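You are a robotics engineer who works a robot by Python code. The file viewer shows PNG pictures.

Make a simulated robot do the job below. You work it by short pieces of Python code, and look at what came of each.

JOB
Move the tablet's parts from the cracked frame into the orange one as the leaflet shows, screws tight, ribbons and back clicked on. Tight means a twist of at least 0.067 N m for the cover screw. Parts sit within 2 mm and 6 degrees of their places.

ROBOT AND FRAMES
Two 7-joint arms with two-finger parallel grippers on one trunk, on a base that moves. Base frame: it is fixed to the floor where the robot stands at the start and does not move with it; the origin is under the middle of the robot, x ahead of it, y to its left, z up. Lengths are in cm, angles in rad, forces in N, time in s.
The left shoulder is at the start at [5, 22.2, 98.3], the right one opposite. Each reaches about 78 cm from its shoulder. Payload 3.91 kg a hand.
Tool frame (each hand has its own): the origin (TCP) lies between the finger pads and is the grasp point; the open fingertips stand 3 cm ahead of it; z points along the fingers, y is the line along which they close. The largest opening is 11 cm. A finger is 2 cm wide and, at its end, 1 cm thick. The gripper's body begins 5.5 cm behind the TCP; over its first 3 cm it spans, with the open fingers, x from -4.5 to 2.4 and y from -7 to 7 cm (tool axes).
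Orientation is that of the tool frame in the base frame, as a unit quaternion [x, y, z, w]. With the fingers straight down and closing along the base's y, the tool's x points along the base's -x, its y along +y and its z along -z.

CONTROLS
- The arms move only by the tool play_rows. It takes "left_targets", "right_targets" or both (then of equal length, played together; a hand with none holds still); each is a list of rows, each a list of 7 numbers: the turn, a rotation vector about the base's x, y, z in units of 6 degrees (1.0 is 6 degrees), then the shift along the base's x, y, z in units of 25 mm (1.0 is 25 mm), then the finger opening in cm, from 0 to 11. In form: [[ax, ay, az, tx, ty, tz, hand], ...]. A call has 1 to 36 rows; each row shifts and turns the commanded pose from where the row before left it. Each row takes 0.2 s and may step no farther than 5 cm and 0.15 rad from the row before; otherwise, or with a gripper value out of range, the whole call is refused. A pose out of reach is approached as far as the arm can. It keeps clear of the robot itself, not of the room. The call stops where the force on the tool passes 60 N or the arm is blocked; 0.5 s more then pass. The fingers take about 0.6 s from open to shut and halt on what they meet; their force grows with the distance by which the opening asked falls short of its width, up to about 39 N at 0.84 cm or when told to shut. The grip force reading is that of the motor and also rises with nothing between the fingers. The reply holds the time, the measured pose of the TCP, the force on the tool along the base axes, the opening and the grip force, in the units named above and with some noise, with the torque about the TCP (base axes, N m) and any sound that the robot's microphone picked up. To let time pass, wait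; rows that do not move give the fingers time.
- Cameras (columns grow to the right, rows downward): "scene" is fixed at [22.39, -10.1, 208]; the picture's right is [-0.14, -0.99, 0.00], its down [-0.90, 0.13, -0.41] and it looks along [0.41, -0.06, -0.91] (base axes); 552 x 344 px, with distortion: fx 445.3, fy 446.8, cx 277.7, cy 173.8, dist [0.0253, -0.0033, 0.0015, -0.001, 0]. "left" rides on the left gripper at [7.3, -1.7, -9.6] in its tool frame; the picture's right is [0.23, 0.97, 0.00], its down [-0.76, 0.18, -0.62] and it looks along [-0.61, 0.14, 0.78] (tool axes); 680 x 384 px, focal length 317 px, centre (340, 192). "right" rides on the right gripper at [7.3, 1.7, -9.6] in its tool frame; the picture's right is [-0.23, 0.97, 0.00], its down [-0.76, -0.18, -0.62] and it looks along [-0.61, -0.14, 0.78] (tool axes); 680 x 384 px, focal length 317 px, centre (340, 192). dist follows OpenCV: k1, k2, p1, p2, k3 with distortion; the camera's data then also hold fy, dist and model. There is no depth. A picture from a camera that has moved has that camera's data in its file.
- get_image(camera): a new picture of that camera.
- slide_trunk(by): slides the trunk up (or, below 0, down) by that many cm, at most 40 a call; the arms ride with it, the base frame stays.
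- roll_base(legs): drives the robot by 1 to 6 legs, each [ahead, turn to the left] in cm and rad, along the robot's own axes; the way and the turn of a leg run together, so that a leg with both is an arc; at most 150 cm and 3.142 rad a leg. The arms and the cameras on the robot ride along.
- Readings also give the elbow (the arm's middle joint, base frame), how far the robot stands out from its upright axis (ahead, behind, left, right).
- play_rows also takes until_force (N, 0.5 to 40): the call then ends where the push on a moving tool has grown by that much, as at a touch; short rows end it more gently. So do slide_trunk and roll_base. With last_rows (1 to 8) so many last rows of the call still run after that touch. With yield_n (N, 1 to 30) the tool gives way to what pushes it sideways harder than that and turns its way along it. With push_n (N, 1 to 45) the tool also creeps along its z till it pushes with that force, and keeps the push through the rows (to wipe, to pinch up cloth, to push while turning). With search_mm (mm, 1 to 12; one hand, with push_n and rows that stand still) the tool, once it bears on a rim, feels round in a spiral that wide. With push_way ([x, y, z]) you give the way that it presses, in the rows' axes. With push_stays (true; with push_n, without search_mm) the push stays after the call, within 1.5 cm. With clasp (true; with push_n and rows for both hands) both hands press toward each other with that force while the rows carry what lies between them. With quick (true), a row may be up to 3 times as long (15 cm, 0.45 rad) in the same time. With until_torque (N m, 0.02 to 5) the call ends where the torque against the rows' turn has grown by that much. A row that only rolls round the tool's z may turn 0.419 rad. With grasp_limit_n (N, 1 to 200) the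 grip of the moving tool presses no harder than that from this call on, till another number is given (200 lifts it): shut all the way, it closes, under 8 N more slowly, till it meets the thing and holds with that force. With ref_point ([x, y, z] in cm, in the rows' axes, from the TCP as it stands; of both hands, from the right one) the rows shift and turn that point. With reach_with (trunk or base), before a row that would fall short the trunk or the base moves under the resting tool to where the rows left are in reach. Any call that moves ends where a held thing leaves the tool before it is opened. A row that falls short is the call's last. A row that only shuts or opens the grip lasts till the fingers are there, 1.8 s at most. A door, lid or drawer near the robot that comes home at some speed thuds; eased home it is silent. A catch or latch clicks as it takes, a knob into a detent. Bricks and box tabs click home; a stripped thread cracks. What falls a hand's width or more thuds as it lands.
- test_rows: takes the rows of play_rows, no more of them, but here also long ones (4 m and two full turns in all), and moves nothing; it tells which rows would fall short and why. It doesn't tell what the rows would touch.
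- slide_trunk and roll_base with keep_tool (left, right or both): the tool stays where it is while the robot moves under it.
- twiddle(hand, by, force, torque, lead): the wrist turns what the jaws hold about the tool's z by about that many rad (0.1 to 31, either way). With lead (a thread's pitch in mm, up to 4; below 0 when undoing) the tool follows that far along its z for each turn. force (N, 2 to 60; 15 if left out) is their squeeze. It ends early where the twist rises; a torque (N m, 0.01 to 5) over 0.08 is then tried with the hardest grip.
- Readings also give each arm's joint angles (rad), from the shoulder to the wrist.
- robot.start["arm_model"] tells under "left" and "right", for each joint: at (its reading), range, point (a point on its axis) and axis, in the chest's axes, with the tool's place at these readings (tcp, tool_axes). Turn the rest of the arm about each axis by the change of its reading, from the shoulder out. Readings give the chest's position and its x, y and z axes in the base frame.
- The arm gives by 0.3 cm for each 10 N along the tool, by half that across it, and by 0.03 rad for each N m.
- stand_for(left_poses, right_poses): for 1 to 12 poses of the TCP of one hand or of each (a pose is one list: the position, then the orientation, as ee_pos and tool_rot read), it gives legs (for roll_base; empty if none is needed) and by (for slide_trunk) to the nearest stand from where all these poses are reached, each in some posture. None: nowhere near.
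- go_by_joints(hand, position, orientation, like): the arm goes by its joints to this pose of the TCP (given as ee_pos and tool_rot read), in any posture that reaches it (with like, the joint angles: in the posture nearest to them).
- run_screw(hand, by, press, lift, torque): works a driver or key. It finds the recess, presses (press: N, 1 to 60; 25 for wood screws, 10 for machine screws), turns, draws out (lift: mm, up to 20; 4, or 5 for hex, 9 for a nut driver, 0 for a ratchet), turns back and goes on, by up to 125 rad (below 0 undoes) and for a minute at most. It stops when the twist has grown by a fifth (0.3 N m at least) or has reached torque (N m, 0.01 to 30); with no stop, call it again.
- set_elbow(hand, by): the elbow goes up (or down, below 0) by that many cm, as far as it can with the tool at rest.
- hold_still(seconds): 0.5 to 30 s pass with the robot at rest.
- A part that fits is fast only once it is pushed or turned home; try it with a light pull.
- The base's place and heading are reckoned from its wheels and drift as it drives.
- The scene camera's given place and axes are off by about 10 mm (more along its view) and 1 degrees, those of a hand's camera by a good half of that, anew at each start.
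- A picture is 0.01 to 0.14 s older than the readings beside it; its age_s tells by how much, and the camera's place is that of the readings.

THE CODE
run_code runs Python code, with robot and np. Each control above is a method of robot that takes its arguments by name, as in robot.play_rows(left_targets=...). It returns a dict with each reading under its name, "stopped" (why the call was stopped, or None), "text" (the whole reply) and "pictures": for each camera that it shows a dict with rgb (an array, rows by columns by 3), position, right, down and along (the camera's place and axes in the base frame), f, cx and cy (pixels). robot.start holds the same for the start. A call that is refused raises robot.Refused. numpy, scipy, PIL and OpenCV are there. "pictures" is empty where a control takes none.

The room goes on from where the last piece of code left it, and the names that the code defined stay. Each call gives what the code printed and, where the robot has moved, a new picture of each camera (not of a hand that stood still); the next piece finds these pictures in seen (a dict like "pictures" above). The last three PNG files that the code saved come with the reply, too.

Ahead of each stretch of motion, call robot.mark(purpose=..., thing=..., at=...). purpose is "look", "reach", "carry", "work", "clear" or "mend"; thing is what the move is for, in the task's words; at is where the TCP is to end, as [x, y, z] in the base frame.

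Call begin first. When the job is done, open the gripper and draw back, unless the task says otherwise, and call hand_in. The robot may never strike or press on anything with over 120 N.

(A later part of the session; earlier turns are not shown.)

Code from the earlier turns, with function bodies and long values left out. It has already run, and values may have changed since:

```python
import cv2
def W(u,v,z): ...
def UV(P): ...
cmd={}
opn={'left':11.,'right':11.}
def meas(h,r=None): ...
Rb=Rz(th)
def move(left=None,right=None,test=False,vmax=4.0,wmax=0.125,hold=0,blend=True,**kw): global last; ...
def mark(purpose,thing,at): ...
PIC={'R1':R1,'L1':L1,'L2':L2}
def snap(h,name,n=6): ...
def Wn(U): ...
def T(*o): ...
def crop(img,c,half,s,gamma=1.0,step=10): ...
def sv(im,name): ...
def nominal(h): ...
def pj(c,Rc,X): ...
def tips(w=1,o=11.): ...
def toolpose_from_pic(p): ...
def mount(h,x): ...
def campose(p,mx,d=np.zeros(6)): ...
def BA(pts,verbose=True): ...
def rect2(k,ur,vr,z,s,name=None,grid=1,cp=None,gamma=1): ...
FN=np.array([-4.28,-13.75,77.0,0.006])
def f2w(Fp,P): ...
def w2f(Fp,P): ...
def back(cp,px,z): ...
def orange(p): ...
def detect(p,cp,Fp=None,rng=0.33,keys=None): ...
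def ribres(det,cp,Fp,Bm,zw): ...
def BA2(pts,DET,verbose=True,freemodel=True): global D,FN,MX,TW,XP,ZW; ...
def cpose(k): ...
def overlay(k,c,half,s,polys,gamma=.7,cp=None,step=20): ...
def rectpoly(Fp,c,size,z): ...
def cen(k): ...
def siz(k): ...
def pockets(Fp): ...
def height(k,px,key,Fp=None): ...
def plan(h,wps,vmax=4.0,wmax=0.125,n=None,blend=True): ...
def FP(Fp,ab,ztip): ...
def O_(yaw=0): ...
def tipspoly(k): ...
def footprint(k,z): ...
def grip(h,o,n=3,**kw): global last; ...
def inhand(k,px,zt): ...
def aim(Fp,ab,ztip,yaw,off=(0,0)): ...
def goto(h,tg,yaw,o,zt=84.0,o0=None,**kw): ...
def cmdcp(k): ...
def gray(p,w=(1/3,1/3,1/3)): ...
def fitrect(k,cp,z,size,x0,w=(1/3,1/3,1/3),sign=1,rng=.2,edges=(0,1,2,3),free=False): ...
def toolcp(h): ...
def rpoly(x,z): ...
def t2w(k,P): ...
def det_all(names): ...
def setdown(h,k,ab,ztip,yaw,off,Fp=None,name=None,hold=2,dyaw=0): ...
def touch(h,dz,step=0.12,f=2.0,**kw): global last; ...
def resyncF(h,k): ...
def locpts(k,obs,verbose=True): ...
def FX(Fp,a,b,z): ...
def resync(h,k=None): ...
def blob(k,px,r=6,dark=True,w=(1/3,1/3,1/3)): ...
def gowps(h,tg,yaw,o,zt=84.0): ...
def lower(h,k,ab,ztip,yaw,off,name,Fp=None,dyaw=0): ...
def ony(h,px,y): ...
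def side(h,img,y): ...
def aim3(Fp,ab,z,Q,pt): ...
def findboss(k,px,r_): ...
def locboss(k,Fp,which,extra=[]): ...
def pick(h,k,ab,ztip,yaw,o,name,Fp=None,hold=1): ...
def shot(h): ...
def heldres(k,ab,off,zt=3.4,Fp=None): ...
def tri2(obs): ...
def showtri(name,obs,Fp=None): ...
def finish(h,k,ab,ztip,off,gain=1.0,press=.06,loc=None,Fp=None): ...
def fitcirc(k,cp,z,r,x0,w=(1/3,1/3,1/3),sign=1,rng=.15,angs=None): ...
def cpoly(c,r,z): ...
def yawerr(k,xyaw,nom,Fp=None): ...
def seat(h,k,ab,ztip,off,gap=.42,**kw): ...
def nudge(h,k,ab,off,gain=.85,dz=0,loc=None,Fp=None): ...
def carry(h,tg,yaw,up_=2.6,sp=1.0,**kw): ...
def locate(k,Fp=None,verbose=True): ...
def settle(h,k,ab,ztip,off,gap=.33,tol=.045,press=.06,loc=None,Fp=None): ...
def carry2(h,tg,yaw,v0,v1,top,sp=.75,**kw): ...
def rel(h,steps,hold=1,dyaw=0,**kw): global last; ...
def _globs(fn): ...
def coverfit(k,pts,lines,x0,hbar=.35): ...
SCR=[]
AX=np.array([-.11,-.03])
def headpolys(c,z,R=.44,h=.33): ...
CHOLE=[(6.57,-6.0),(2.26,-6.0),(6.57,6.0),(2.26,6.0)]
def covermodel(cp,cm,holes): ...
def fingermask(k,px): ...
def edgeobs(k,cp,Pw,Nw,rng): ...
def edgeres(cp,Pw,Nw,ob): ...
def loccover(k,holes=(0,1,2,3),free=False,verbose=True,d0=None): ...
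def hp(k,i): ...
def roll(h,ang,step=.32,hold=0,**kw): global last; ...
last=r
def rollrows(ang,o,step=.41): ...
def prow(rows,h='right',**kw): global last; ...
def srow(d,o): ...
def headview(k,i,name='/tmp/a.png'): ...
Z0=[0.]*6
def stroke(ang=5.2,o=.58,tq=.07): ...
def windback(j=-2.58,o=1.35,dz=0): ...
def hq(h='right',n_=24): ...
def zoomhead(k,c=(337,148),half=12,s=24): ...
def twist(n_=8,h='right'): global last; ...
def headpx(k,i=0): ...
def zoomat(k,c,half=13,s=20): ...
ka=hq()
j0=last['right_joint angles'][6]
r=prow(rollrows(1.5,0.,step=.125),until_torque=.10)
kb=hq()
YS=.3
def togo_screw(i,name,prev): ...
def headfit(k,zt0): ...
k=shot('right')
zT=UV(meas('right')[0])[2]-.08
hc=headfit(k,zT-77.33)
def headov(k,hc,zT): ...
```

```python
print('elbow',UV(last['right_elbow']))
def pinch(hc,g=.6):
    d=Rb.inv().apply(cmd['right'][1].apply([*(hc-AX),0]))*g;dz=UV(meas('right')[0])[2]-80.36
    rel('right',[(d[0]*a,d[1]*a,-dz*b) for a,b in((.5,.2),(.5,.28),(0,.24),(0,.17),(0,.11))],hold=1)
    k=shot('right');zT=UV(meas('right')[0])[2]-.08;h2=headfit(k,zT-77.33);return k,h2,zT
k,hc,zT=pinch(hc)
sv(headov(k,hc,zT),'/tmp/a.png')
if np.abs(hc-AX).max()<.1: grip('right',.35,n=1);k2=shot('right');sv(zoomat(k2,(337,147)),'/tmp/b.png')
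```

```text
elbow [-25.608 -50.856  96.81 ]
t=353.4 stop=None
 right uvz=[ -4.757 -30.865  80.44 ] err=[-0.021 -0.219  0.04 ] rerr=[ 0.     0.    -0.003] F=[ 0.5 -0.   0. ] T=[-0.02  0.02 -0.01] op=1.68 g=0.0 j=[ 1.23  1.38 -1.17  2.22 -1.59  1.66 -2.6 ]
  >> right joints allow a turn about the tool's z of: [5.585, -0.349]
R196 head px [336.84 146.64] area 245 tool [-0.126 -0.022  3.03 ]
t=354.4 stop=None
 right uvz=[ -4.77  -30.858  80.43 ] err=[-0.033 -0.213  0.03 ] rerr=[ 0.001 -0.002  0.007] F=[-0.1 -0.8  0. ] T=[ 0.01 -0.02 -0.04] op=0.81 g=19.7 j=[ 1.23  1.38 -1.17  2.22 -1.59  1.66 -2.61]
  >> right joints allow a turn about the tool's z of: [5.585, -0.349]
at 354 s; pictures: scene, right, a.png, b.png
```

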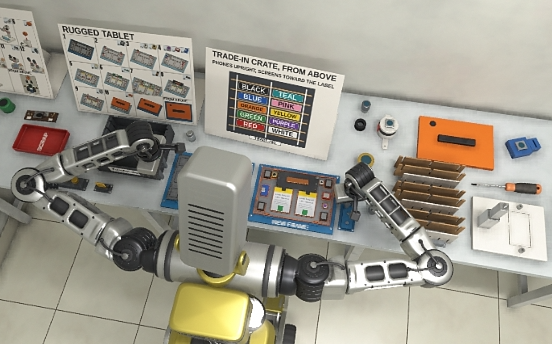

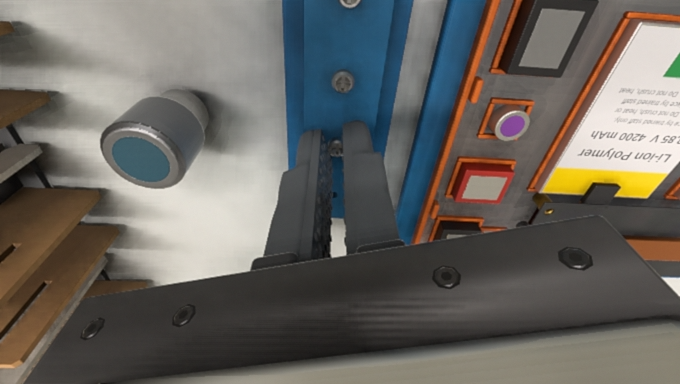

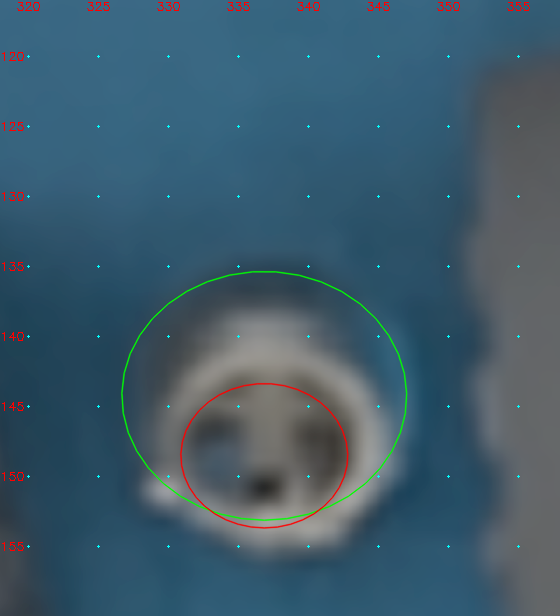

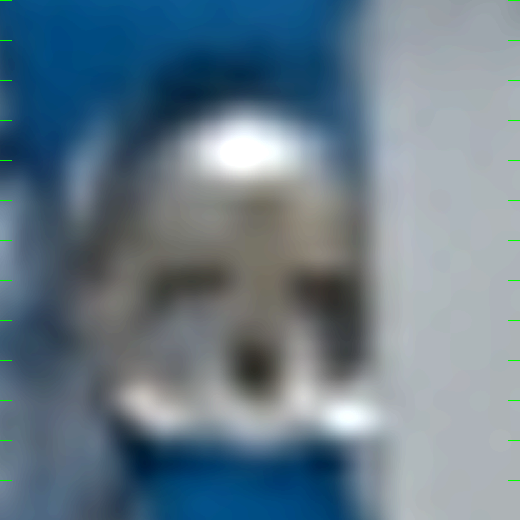

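```python
def toho(i,name,off):
    tg=aim(FN,CHOLE[i],79.4,YS,off)
    mark('carry',name,tg-[0,0,.9])
    p0=cmd['right'][0];d=tg-p0;d[2]=0;e=d/np.linalg.norm(d)
    b=p0+e*1.8;b[2]=83.3;c=tg-e*1.5;c[2]=83.3
    move(right=[(p0+[0,0,1.2],None,None,.7),(b,None,None,1.7),(c,O_(YS),None,3.2),(tg,None,None,1.0)],hold=1)
def holeview(k,i): return overlay(k,(338,138),(15,20),18,hp(k,i),gamma=.5,step=5)
offS=np.array([-.10,-.02]);ih=3;free_=[1,2,3]
toho(ih,'cover screw 2',offS)
k=shot('right');loccover(k,holes=[j for j in free_ if j!=ih]);print(heldres(k,np.array(CHOLE[ih]),offS,zt=3.8))
sv(holeview(k,ih),'/tmp/a.png')
```

```text
t=357.3 stop=None
 right uvz=[-2.078 -7.818 82.37 ] err=[ 0.015 -0.079 -0.03 ] rerr=[ 0.001 -0.002  0.005] F=[ 0.2  1.  -0.3] T=[ 0.02 -0.05  0.01] op=0.81 g=19.5 j=[ 1.49  0.56 -1.39  2.04 -1.57  1.72 -1.97]
  >> right joints allow a turn about the tool's z of: [4.887, -1.047]
R198 n 58 [ 0 18  8  0  0 24  8] rms px 0.26 d [ 0.039 -0.064  0.066  0.     0.001 -0.006]  sd [0.025 0.019 0.024] 
  tcp [-2.058 -7.883 82.419] minus cmd [ 0.035 -0.144  0.019]
(array([ 0.04 , -0.142]), np.float64(79.41868821655535))
at 357 s; pictures: scene, right, a.png
```

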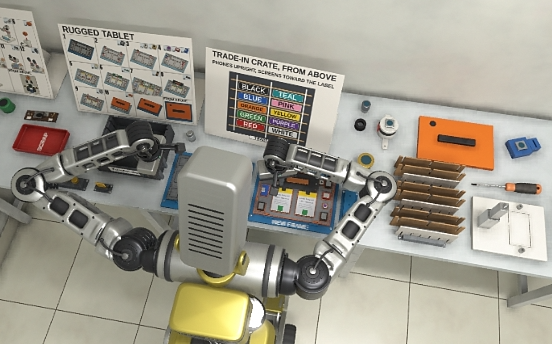

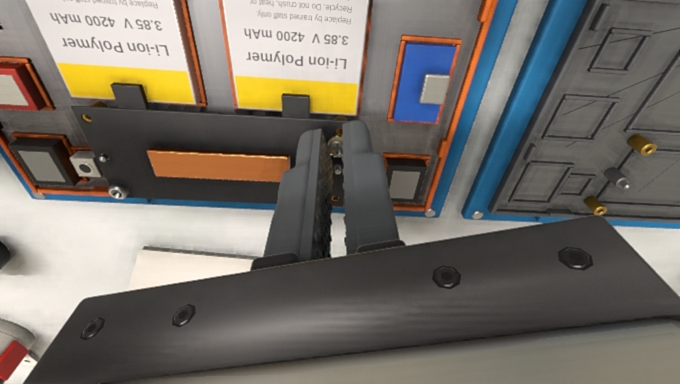

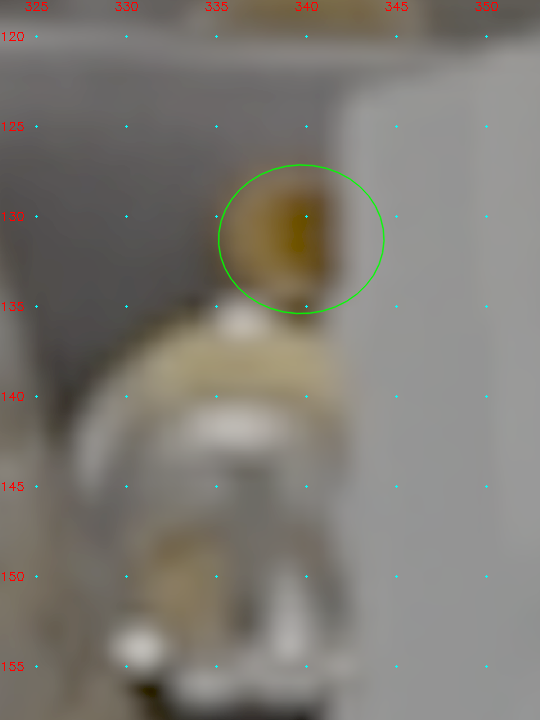

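```python
resync('right',k)
rel('right',[(0,.06,-.08),(0,.05,-.1),(0,.03,-.1),(0,0,-.08)],hold=1)
k=shot('right');loccover(k,holes=[j for j in free_ if j!=ih]);print(heldres(k,np.array(CHOLE[ih]),offS,zt=3.8))
sv(holeview(k,ih),'/tmp/a.png')
```

```text
t=358.5 stop=None
 right uvz=[-1.943 -7.649 82.07 ] err=[0.115 0.094 0.011] rerr=[ 0.001 -0.002  0.007] F=[-0.2  1.   0.7] T=[0.04 0.01 0.01] op=0.81 g=19.4 j=[ 1.48  0.56 -1.4   2.04 -1.58  1.72 -1.97]
  >> right joints allow a turn about the tool's z of: [4.887, -1.047]
R199 n 50 [ 0 18  0  0  0 24  8] rms px 0.25 d [-0.184  0.064  0.098  0.     0.001 -0.001]  sd [0.035 0.028 0.037] 
  tcp [-2.178 -7.566 82.127] minus cmd [-0.12   0.177  0.068]
(array([-0.082,  0.178]), np.float64(79.12698640514225))
at 359 s; pictures: scene, right, a.png
```

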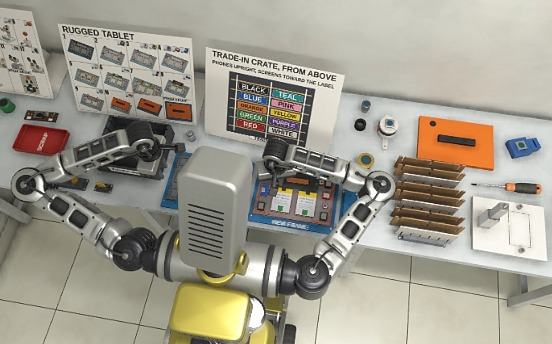

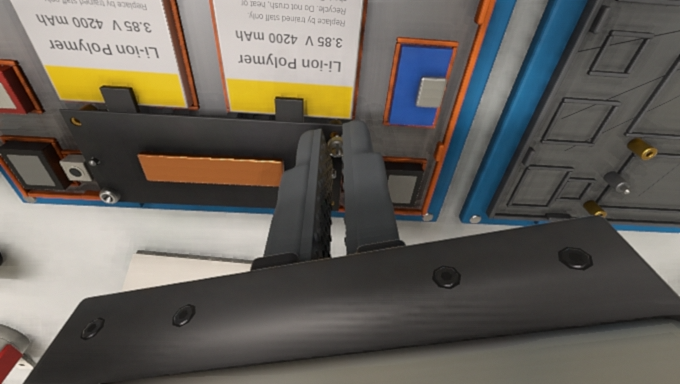

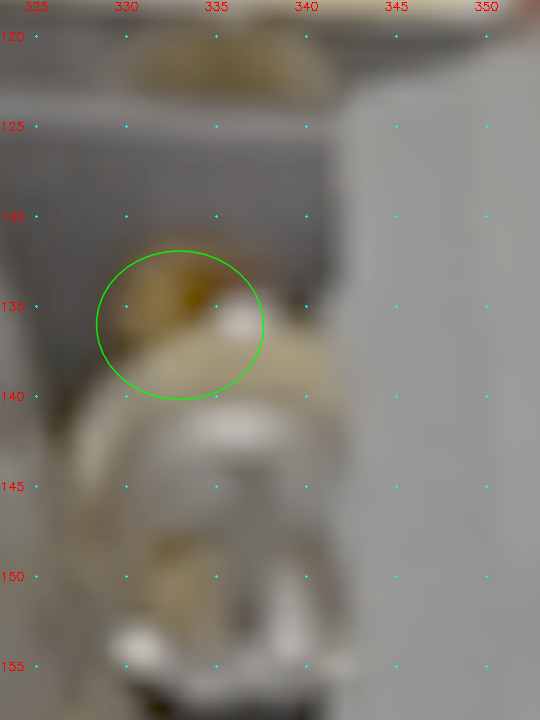

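```python
resync('right',k)
rel('right',[(.015,-.015,-.03),(.015,-.015,-.04)],hold=1)
k=shot('right');loccover(k,holes=[j for j in free_ if j!=ih]);print(heldres(k,np.array(CHOLE[ih]),offS,zt=3.8))
sv(holeview(k,ih),'/tmp/a.png')
```

```text
t=359.2 stop=None
 right uvz=[-1.957 -7.769 81.95 ] err=[ 0.191 -0.173 -0.107] rerr=[ 0.001 -0.002  0.007] F=[-0.8 -0.1 -0.3] T=[ 0.02  0.01 -0.02] op=0.81 g=19.7 j=[ 1.48  0.56 -1.4   2.04 -1.58  1.72 -1.97]
  >> right joints allow a turn about the tool's z of: [4.887, -1.047]
R200 n 50 [ 0 18  0  0  0 24  8] rms px 0.25 d [-0.163  0.067  0.113  0.     0.001 -0.002]  sd [0.037 0.028 0.039] 
  tcp [-2.135 -7.666 82.05 ] minus cmd [ 0.014 -0.07  -0.007]
(array([-0.039,  0.075]), np.float64(79.04962278901755))
at 359 s; pictures: scene, a.png
```

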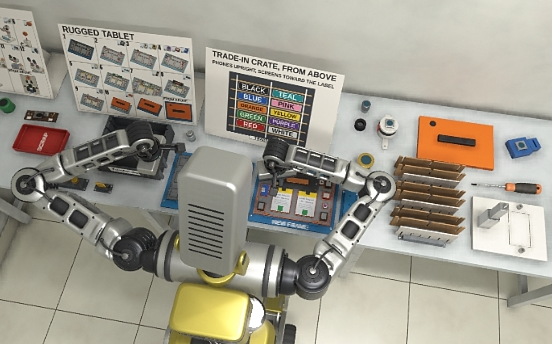

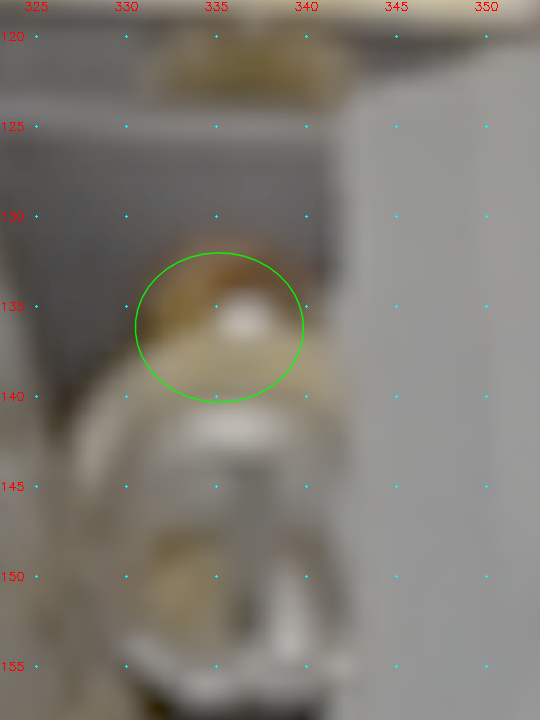

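```python
r=prow([srow((0,0,-.08),.35)]*8,until_force=2.5)
k=shot('right');loccover(k,holes=[j for j in free_ if j!=ih]);print(heldres(k,np.array(CHOLE[ih]),offS,zt=3.8))
sv(holeview(k,ih),'/tmp/a.png')
```

```text
t=360.2 stop=stopped in row 3 (right hand): the force on the tool changed by as much as was asked; the commanded pose now lies on the row's line, as far along as the tool got
 right uvz=[-2.112 -7.745 82.01 ] err=[0. 0. 0.] rerr=[0. 0. 0.] F=[-0.  -0.6  0. ] T=[-0.03  0.01  0.  ] op=0.81 g=19.2 j=[ 1.48  0.56 -1.4   2.04 -1.58  1.72 -1.97]
  >> right joints allow a turn about the tool's z of: [4.887, -1.047]
  >> stopped in row 3 (right hand): the force on the tool changed by as much as was asked; the commanded pose now lies on the row's line, as far along as the tool got
R201 n 49 [ 0 17  0  0  0 24  8] rms px 0.25 d [-0.069  0.089  0.036  0.     0.001 -0.001]  sd [0.034 0.028 0.036] 
  tcp [-2.196 -7.624 82.004] minus cmd [-0.084  0.121 -0.006]
(array([-0.102,  0.117]), np.float64(79.0035711269027))
at 360 s; pictures: scene, a.png
```

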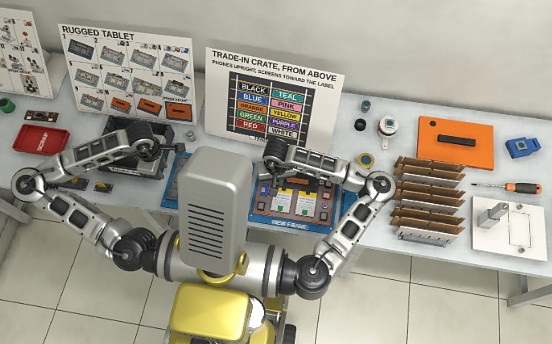

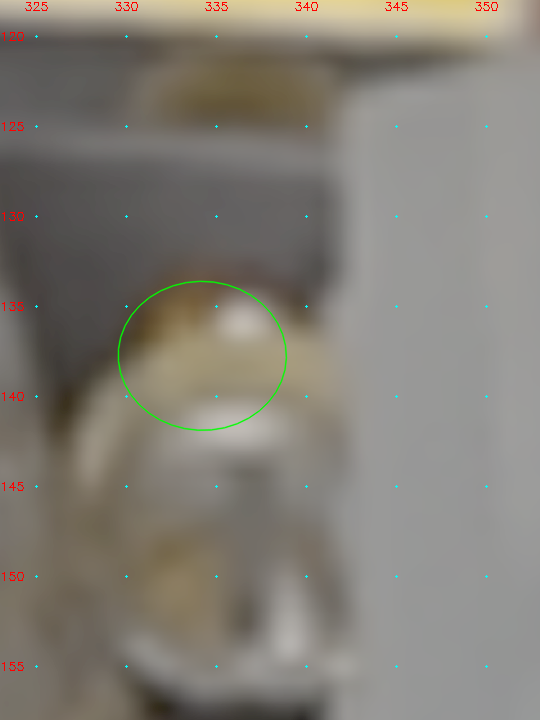

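```python
r=prow([srow((.025,-.025,.0),.35),srow((.02,-.02,0),.35),srow((0,0,0),.35)]+[srow((0,0,-.07),.35)]*8,until_force=2.5)
k=shot('right');loccover(k,holes=[j for j in free_ if j!=ih]);print(heldres(k,np.array(CHOLE[ih]),offS,zt=3.8))
sv(holeview(k,ih),'/tmp/a.png')
```

```text
t=363.1 stop=stopped in row 11 (right hand): the force on the tool changed by as much as was asked; the commanded pose now lies on the row's line, as far along as the tool got
 right uvz=[-2.052 -7.768 81.51 ] err=[0. 0. 0.] rerr=[0. 0. 0.] F=[0.2 0.1 0.5] T=[-0.01 -0.    0.  ] op=0.81 g=19.2 j=[ 1.48  0.56 -1.4   2.04 -1.59  1.71 -1.97]
  >> right joints allow a turn about the tool's z of: [4.887, -1.047]
  >> stopped in row 11 (right hand): the force on the tool changed by as much as was asked; the commanded pose now lies on the row's line, as far along as the tool got
R202 n 50 [ 0 18  0  0  0 24  8] rms px 0.25 d [-0.118  0.063  0.081  0.     0.001 -0.001]  sd [0.034 0.027 0.035] 
  tcp [-2.183 -7.675 81.571] minus cmd [-0.132  0.092  0.061]
(array([-0.089,  0.069]), np.float64(78.57105555634554))
at 363 s; pictures: scene, right, a.png
```

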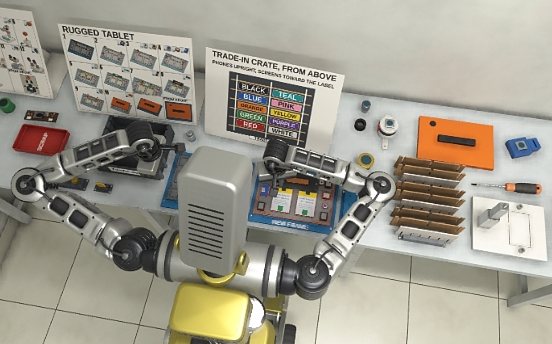

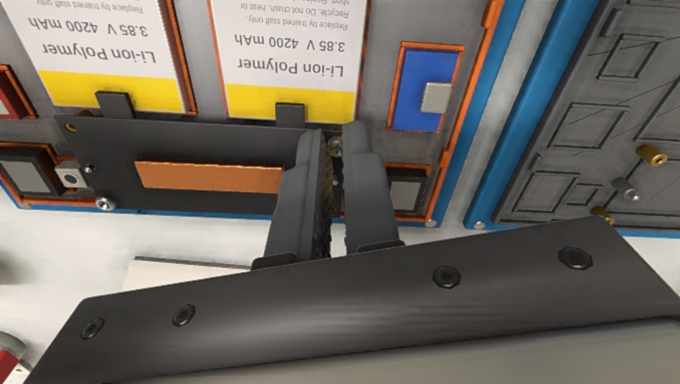

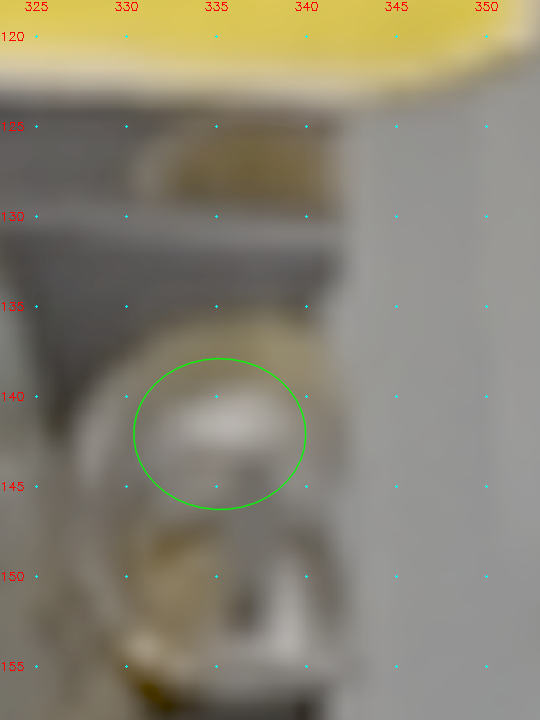

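```python
mark('work','cover screw 2',cmd['right'][0]-[0,0,.12])
def startscrew(): return prow(rollrows(2.72-last['right_joint angles'][6],opn['right'],step=.36),push_n=2.5,until_torque=.09)
r=startscrew()
if not r['stopped']:
    windback(j=-2.7,dz=0)
    k=hq(n_=10);loccover(k,holes=[j for j in free_ if j!=ih]);print(heldres(k,np.array(CHOLE[ih]),offS,zt=3.3));headview(k,ih)
```

```text
t=366.4 stop=None
 right uvz=[-1.863 -7.802 81.45 ] err=[0. 0. 0.] rerr=[0. 0. 0.] F=[-0.2  1.4  2.3] T=[ 0.02 -0.02  0.02] op=0.82 g=20.1 j=[ 1.39  0.55 -1.32  2.04 -1.64  1.78  2.72]
  >> right joints allow a turn about the tool's z of: [0.175, -5.585]
t=370.1 stop=None
 right uvz=[-1.982 -7.724 81.41 ] err=[0. 0. 0.] rerr=[0. 0. 0.] F=[ 0.  -1.1  1.1] T=[-0.   -0.02 -0.02] op=1.30 g=0.1 j=[ 1.47  0.56 -1.41  2.04 -1.6   1.7  -2.7 ]
  >> right joints allow a turn about the tool's z of: [5.585, -0.175]
R203 n 40 [ 0  0  0  0  0 24  8  8] rms px 0.09 d [-0.073 -0.095  0.01   0.001 -0.    -0.008]  sd [0.019 0.013 0.02 ] 
  tcp [-2.062 -7.81  81.366] minus cmd [-0.08  -0.085 -0.044]
(array([ 0.005, -0.002]), np.float64(78.3664369253194))
at 370 s; pictures: scene, right, a.png
```

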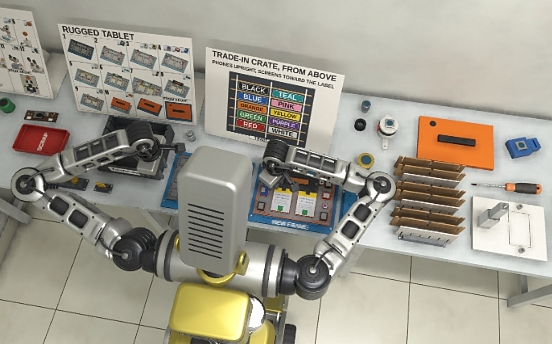

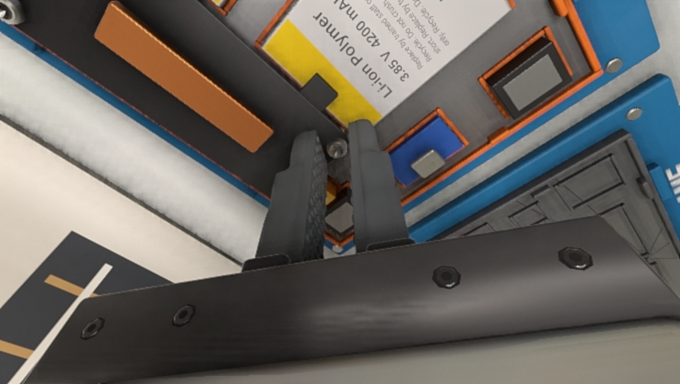

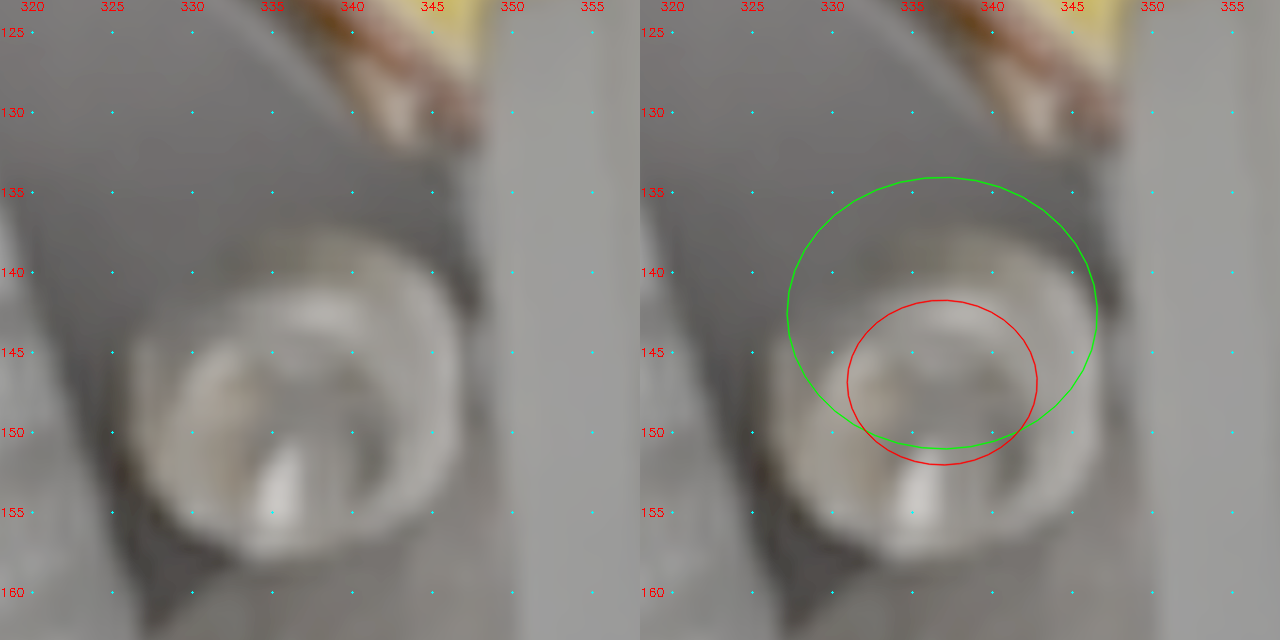

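```python
def rundown(ih,nmax=4):
    global k
    for i in range(nmax):
        j0=last['right_joint angles'][6]
        r=stroke(2.72-j0,0.,.10)
        if r['stopped']: print('turned',r['right_joint angles'][6]-j0);return True
        windback(j=-2.7)
        k=hq(n_=10);loccover(k,holes=[j for j in free_ if j!=ih],verbose=False);print(k,heldres(k,np.array(CHOLE[ih]),AX,zt=3.3));LOG.append(k)
    return False
LOG=[k]
done=rundown(ih,4)
sv(np.hstack([zoomat(q_,headpx(q_,ih),s=12) for q_ in LOG]),'/tmp/a.png')
```

```text
t=373.8 stop=None
 right uvz=[-2.086 -7.758 81.29 ] err=[0. 0. 0.] rerr=[0. 0. 0.] F=[2.4 0.6 0. ] T=[-0.01  0.02  0.01] op=0.76 g=39.4 j=[ 1.45  0.56 -1.39  2.04 -1.61  1.72  2.72]
  >> right joints allow a turn about the tool's z of: [0.175, -5.585]
t=377.7 stop=None
 right uvz=[-2.077 -7.786 81.35 ] err=[0. 0. 0.] rerr=[0. 0. 0.] F=[0.8 0.6 0.4] T=[0.01 0.01 0.02] op=1.36 g=0.2 j=[ 1.49  0.56 -1.43  2.04 -1.58  1.7  -2.71]
  >> right joints allow a turn about the tool's z of: [5.76, -0.175]
R204 (array([-0.03 , -0.026]), np.float64(78.34468539536155))
t=380.2 stop=stopped in row 7 (right hand): the torque grew by the amount asked; the commanded pose is now the measured one
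 right uvz=[-2.047 -7.651 81.26 ] err=[0. 0. 0.] rerr=[0. 0. 0.] F=[ 0.1 -0.1  0.4] T=[ 0.08 -0.11 -0.01] op=0.76 g=38.6 j=[ 1.47  0.56 -1.4   2.04 -1.59  1.71 -0.83]
  >> right joints allow a turn about the tool's z of: [3.84, -2.094]
  >> stopped in row 7 (right hand): the torque grew by the amount asked; the commanded pose is now the measured one
turned 1.883
at 380 s; pictures: scene, right, a.png
```

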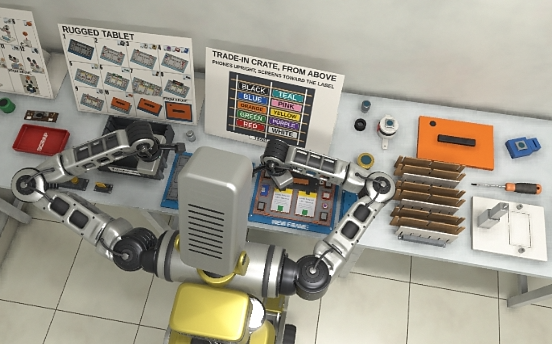

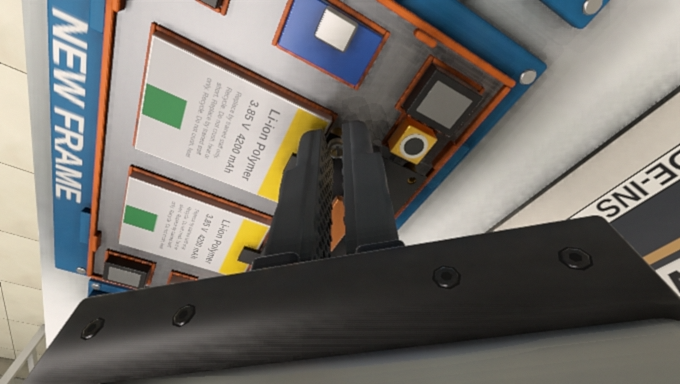

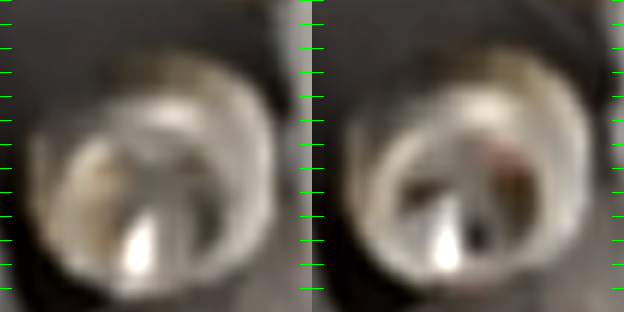

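```python
prow([srow((0,0,.08),1.35),Z0+[1.35]])
ka=hq(n_=10);loccover(ka,holes=[2]);print(heldres(ka,np.array(CHOLE[ih]),AX,zt=3.3))
windback(j=-2.7)
k=hq(n_=10);loccover(k,holes=[1,2]);print(heldres(k,np.array(CHOLE[ih]),AX,zt=3.3));LOG.append(k)
sv(np.hstack([zoomat(q_,headpx(q_,ih),s=14) for q_ in LOG+[ka]]),'/tmp/a.png')
sv(np.hstack([crop(PIC[q_]['rgb'],(338,143),(35,30),10,.5) for q_ in(ka,k)]),'/tmp/b.png')
```

```text
t=380.9 stop=None
 right uvz=[-2.017 -7.746 81.58 ] err=[0. 0. 0.] rerr=[0. 0. 0.] F=[-0.2  0.6  0.5] T=[-0.01 -0.03  0.01] op=1.36 g=0.0 j=[ 1.47  0.56 -1.4   2.04 -1.59  1.71 -0.83]
  >> right joints allow a turn about the tool's z of: [3.84, -2.094]
R205 n 32 [ 0  0 19  0  0 13] rms px 0.26 d [-0.144  0.35   0.177  0.001 -0.    -0.002]  sd [0.098 0.08  0.168] 
  tcp [-2.196 -7.386 81.697] minus cmd [-0.179  0.36   0.117]
(array([-0.161,  0.255]), np.float64(78.69656977218233))
t=382.7 stop=None
 right uvz=[-2.011 -7.797 81.59 ] err=[0. 0. 0.] rerr=[0. 0. 0.] F=[ 0.7 -0.1  0.5] T=[ 0.02  0.02 -0.02] op=1.36 g=0.0 j=[ 1.47  0.56 -1.4   2.04 -1.59  1.72 -2.7 ]
  >> right joints allow a turn about the tool's z of: [5.585, -0.175]
R206 n 39 [ 0  0  0  0  0 24  7  8] rms px 0.09 d [-0.042 -0.028 -0.113  0.001  0.    -0.005]  sd [0.02  0.014 0.022] 
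  tcp [-2.062 -7.79  81.446] minus cmd [-0.051  0.006 -0.144]
(array([-0.007,  0.027]), np.float64(78.44580014398022))
at 383 s; pictures: scene, right, a.png, b.png
```

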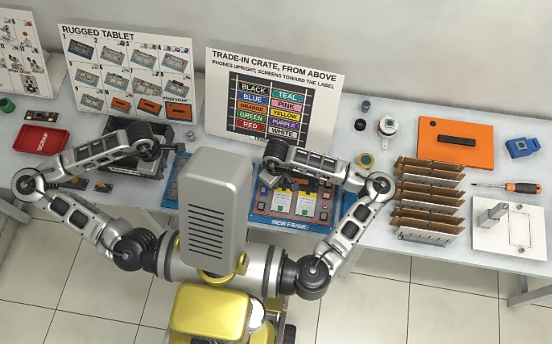

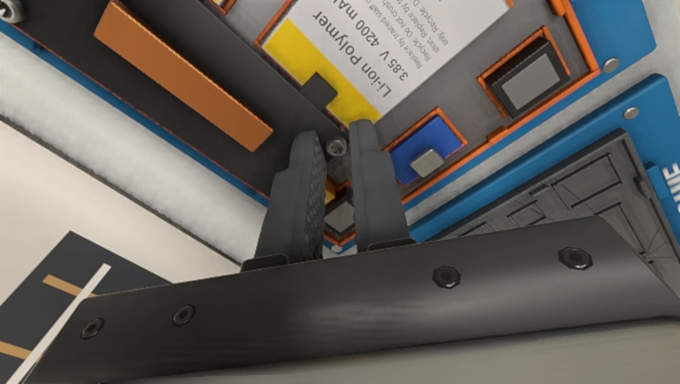

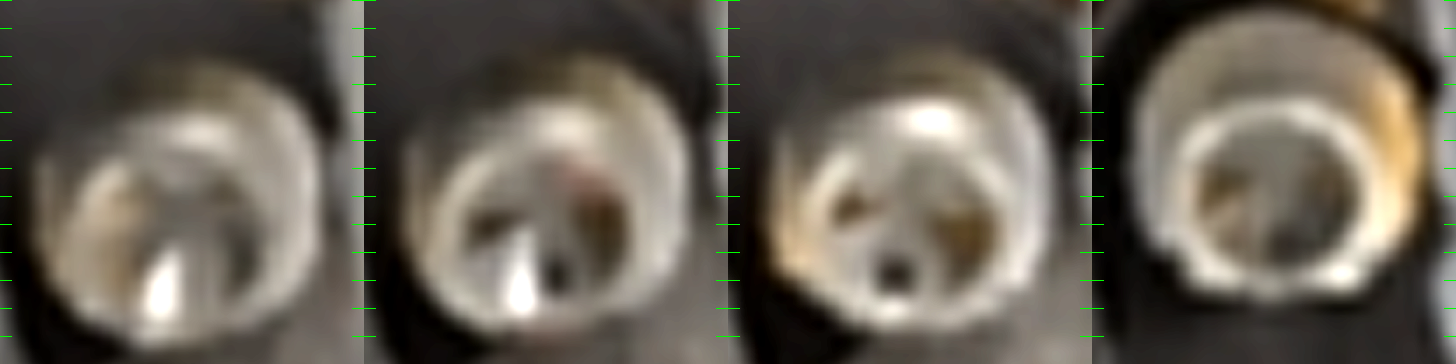

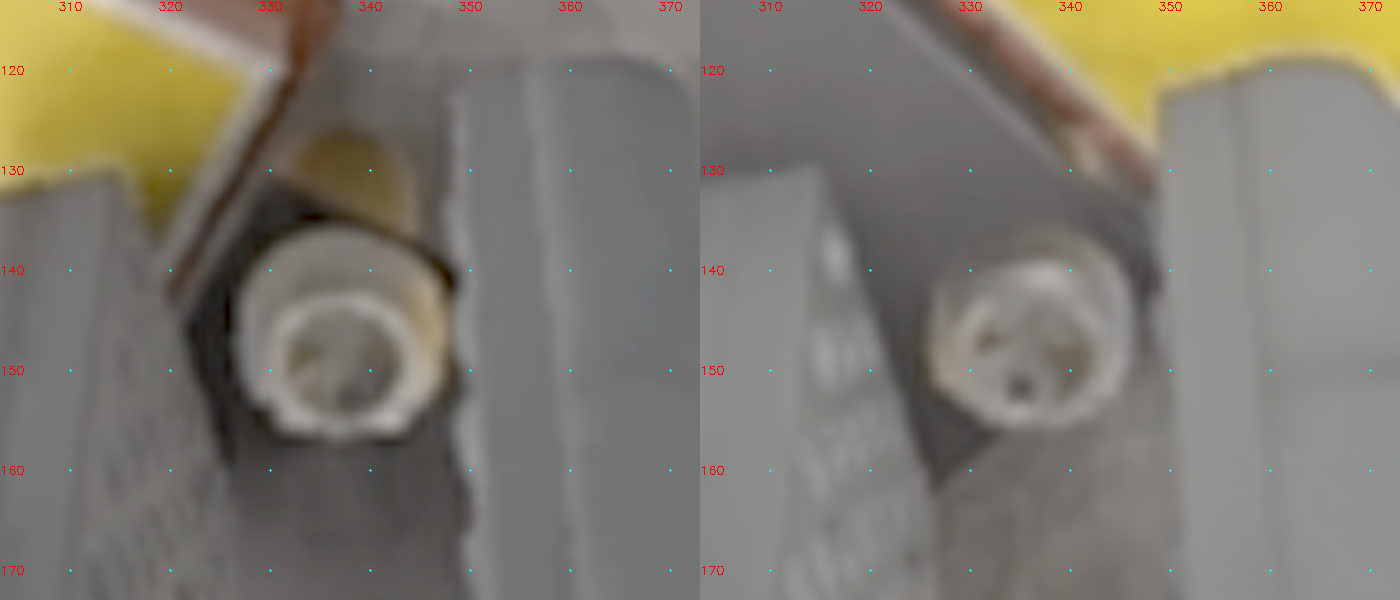

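```python
done=rundown(ih,4)
sv(np.hstack([zoomat(q_,headpx(q_,ih),s=10) for q_ in LOG]),'/tmp/a.png')
```

```text
t=386.4 stop=None
 right uvz=[-1.982 -7.787 81.6  ] err=[0. 0. 0.] rerr=[0. 0. 0.] F=[ 2.7 -2.   0.5] T=[-0.05 -0.09  0.01] op=0.73 g=39.0 j=[ 1.44  0.55 -1.36  2.04 -1.61  1.75  2.73]
  >> right joints allow a turn about the tool's z of: [0.175, -5.585]
t=390.6 stop=None
 right uvz=[-2.005 -7.816 81.39 ] err=[0. 0. 0.] rerr=[0. 0. 0.] F=[-0.1 -0.7 -0.5] T=[-0.04 -0.    0.02] op=1.32 g=0.0 j=[ 1.47  0.56 -1.39  2.04 -1.59  1.72 -2.71]
  >> right joints allow a turn about the tool's z of: [5.76, -0.175]
R207 (array([-0.034,  0.065]), np.float64(78.32660281833861))
t=392.8 stop=stopped in row 6 (right hand): the torque grew by the amount asked; the commanded pose is now the measured one
 right uvz=[-1.958 -7.832 81.38 ] err=[0. 0. 0.] rerr=[0. 0. 0.] F=[-0.1 -0.6 -0.8] T=[-0.03 -0.03 -0.01] op=0.78 g=38.6 j=[ 1.46  0.56 -1.39  2.04 -1.6   1.72 -1.05]
  >> right joints allow a turn about the tool's z of: [4.014, -1.92]
  >> stopped in row 6 (right hand): the torque grew by the amount asked; the commanded pose is now the measured one
turned 1.6529999999999998
at 393 s; pictures: scene, right, a.png
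```

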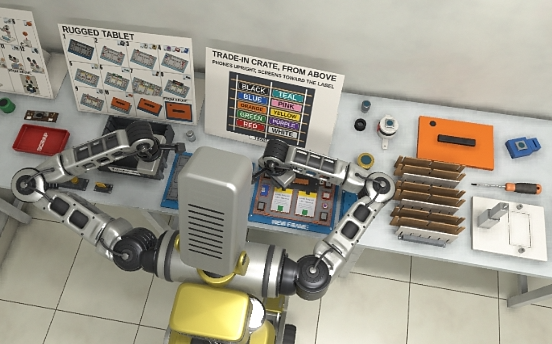

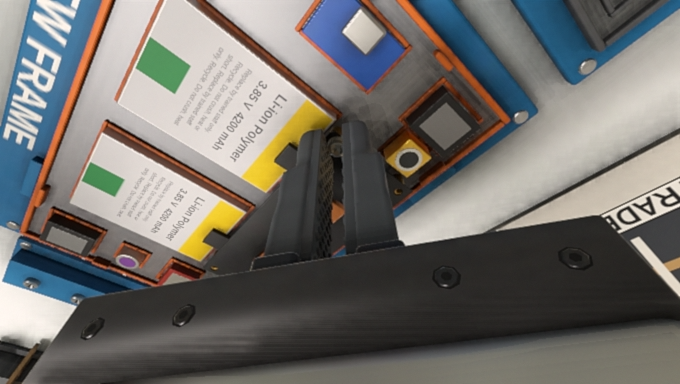

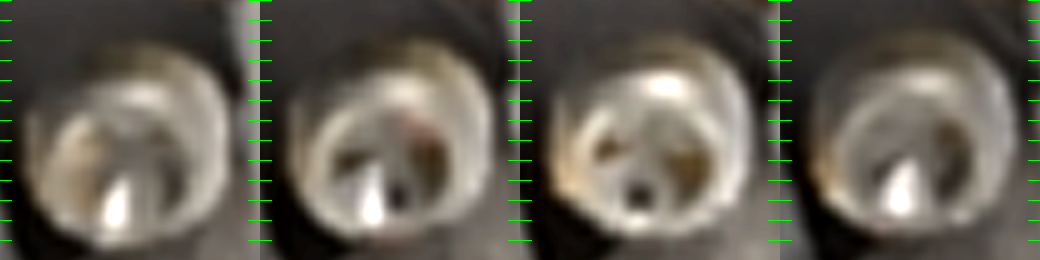

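```python
windback(j=-2.7,dz=.15)
k=hq(n_=10);loccover(k,holes=[1,2],verbose=False);print(k,heldres(k,np.array(CHOLE[ih]),AX,zt=3.3));LOG.append(k)
done=rundown(ih,2)
sv(np.hstack([zoomat(q_,headpx(q_,ih),s=10) for q_ in LOG[-6:]]),'/tmp/a.png')
```

```text
t=394.5 stop=None
 right uvz=[-2.046 -7.787 81.41 ] err=[0. 0. 0.] rerr=[0. 0. 0.] F=[-0.4 -0.7 -0.1] T=[-0.07 -0.01  0.01] op=1.37 g=0.1 j=[ 1.46  0.56 -1.39  2.04 -1.59  1.72 -2.7 ]
  >> right joints allow a turn about the tool's z of: [5.585, -0.175]
R208 (array([0.035, 0.096]), np.float64(78.49257036551053))
t=398.2 stop=None
 right uvz=[-2.008 -7.806 81.36 ] err=[0. 0. 0.] rerr=[0. 0. 0.] F=[ 2.8 -0.2  0.3] T=[ 0.01 -0.07  0.02] op=0.70 g=39.2 j=[ 1.42  0.55 -1.33  2.04 -1.62  1.77  2.72]
  >> right joints allow a turn about the tool's z of: [0.175, -5.585]
t=401.9 stop=None
 right uvz=[-1.983 -7.819 81.54 ] err=[0. 0. 0.] rerr=[0. 0. 0.] F=[-0.5 -0.6  0.2] T=[-0.    0.01 -0.02] op=1.34 g=0.1 j=[ 1.46  0.56 -1.39  2.04 -1.6   1.72 -2.71]
  >> right joints allow a turn about the tool's z of: [5.585, -0.175]
R209 (array([0.046, 0.063]), np.float64(78.44270982505675))
t=403.6 stop=stopped in row 5 (right hand): the torque grew by the amount asked; the commanded pose is now the measured one
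 right uvz=[-1.964 -7.813 81.54 ] err=[0. 0. 0.] rerr=[0. 0. 0.] F=[0.3 0.1 0.4] T=[ 0.   -0.04  0.  ] op=0.73 g=39.0 j=[ 1.45  0.56 -1.39  2.04 -1.61  1.72 -1.58]
  >> right joints allow a turn about the tool's z of: [4.538, -1.396]
  >> stopped in row 5 (right hand): the torque grew by the amount asked; the commanded pose is now the measured one
turned 1.1219999999999999
at 404 s; pictures: scene, right, a.png
```

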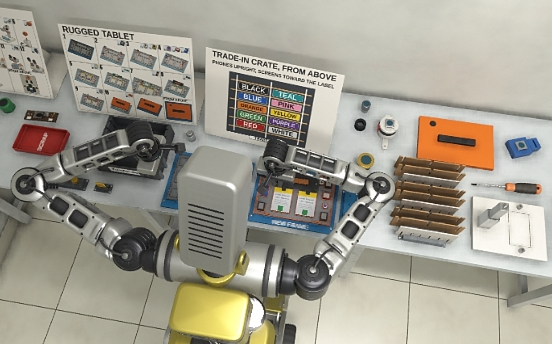

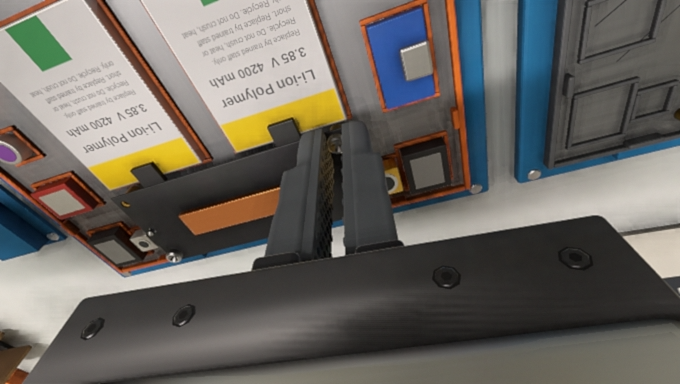

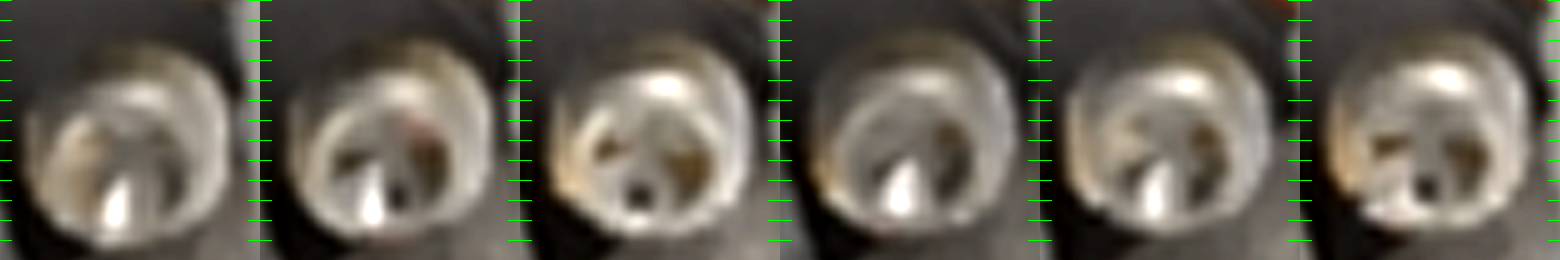

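```python
def snug(tq=.10,ang=1.5):
    j0=last['right_joint angles'][6]
    r=prow(rollrows(ang,0.,step=.125),until_torque=tq);print('turned',round(r['right_joint angles'][6]-j0,3));return r
ka=hq(n_=10);r=snug();kb=hq(n_=10)
loccover(kb,holes=[1,2]);print(heldres(kb,np.array(CHOLE[ih]),AX,zt=3.3))
sv(np.hstack([zoomhead(q_) for q_ in(ka,kb)]),'/tmp/a.png')
```

```text
t=404.4 stop=stopped in row 2 (right hand): the torque grew by the amount asked; the commanded pose is now the measured one
 right uvz=[-1.976 -7.807 81.54 ] err=[0. 0. 0.] rerr=[0. 0. 0.] F=[ 0.2 -0.4 -0.2] T=[0.04 0.01 0.  ] op=0.73 g=38.6 j=[ 1.45  0.56 -1.38  2.04 -1.61  1.73 -1.54]
  >> right joints allow a turn about the tool's z of: [4.538, -1.396]
  >> stopped in row 2 (right hand): the torque grew by the amount asked; the commanded pose is now the measured one
turned 0.044
R211 n 43 [ 0 20  0  0  0 15  8] rms px 0.2 d [-0.136  0.216  0.033  0.     0.    -0.001]  sd [0.038 0.042 0.041] 
  tcp [-2.15  -7.565 81.528] minus cmd [-0.174  0.242 -0.012]
(array([-0.042,  0.117]), np.float64(78.52822912483958))
at 404 s; pictures: scene, a.png
```

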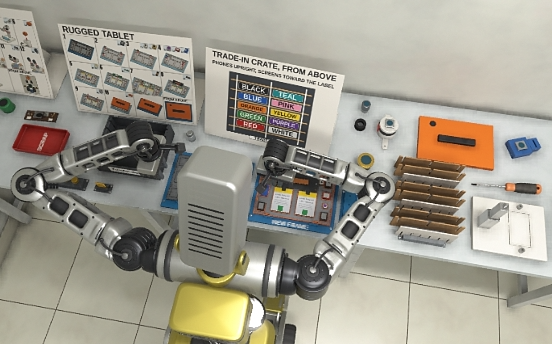

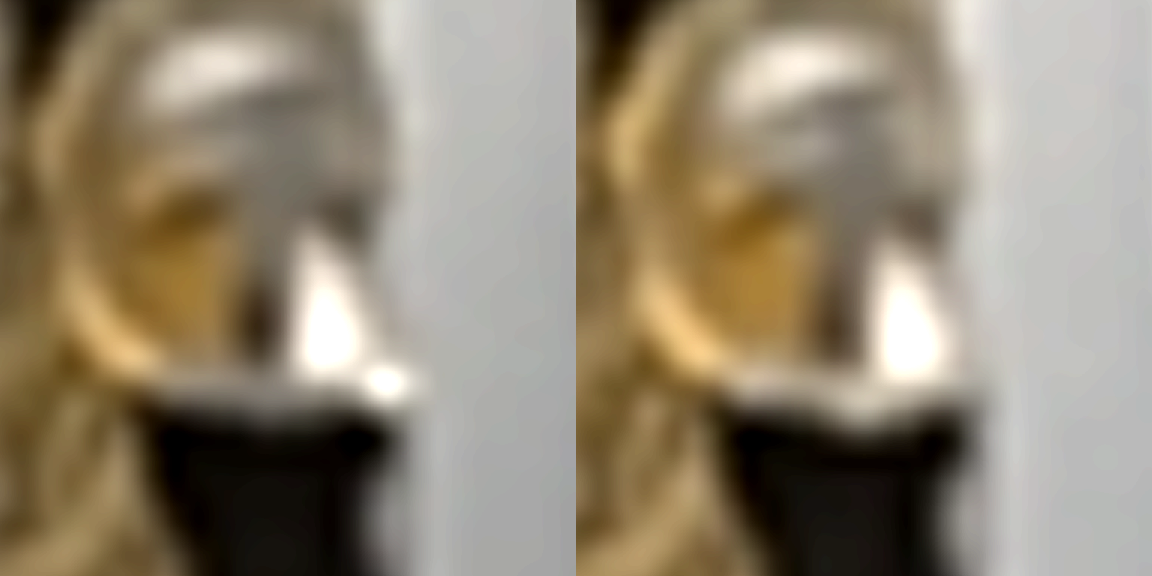

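```python
free_=[1,2]
togo_screw(1,'cover screw 3','cover screw 2')
k=shot('right');zT=UV(meas('right')[0])[2]-.08
hc=headfit(k,zT-77.33)
sv(headov(k,hc,zT),'/tmp/a.png')
if np.abs(hc-AX).max()<.3:
    k,hc,zT=pinch(hc)
    sv(headov(k,hc,zT),'/tmp/b.png')
    if np.abs(hc-AX).max()<.1: grip('right',.35,n=1);k2=shot('right');sv(zoomat(k2,(337,147)),'/tmp/c.png')
```

```text
t=405.0 stop=None
 right uvz=[-1.967 -7.803 81.54 ] err=[0.01  0.003 0.   ] rerr=[-0.004 -0.     0.002] F=[ 0.2 -0.  -0.3] T=[0.02 0.01 0.02] op=1.74 g=0.1 j=[ 1.45  0.56 -1.38  2.04 -1.61  1.73 -1.54]
  >> right joints allow a turn about the tool's z of: [4.538, -1.396]
t=407.3 stop=None
 right uvz=[ -7.915 -30.537  81.46 ] err=[-0.118  0.114  0.01 ] rerr=[-0.001 -0.003 -0.003] F=[-0.4 -0.  -0.5] T=[-0.01  0.02  0.04] op=1.74 g=0.0 j=[ 1.32  1.47 -1.24  2.34 -1.54  1.64 -2.56]
  >> right joints allow a turn about the tool's z of: [5.411, -0.349]
R212 head px [333.   138.04] area 278 tool [-0.203 -0.233  4.05 ]
t=408.6 stop=None
 right uvz=[ -7.764 -30.583  80.46 ] err=[-0.056  0.168  0.11 ] rerr=[-0.    -0.006 -0.005] F=[ 1.2 -0.4  5.2] T=[ 0.03 -0.01 -0.07] op=1.74 g=0.0 j=[ 1.3   1.47 -1.26  2.33 -1.57  1.61 -2.57]
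  >> right joints allow a turn about the tool's z of: [5.585, -0.349]
R213 head px [335.98 146.81] area 246 tool [-0.137 -0.066  3.05 ]
t=409.2 stop=None
 right uvz=[ -7.793 -30.592  80.45 ] err=[-0.085  0.159  0.1  ] rerr=[ 0.     0.    -0.007] F=[ 0.7 -0.1  5.1] T=[ 0.04 -0.07  0.02] op=0.79 g=21.7 j=[ 1.3   1.47 -1.26  2.33 -1.57  1.62 -2.57]
  >> right joints allow a turn about the tool's z of: [5.585, -0.349]
at 409 s; pictures: scene, right, a.png, b.png, c.png
```

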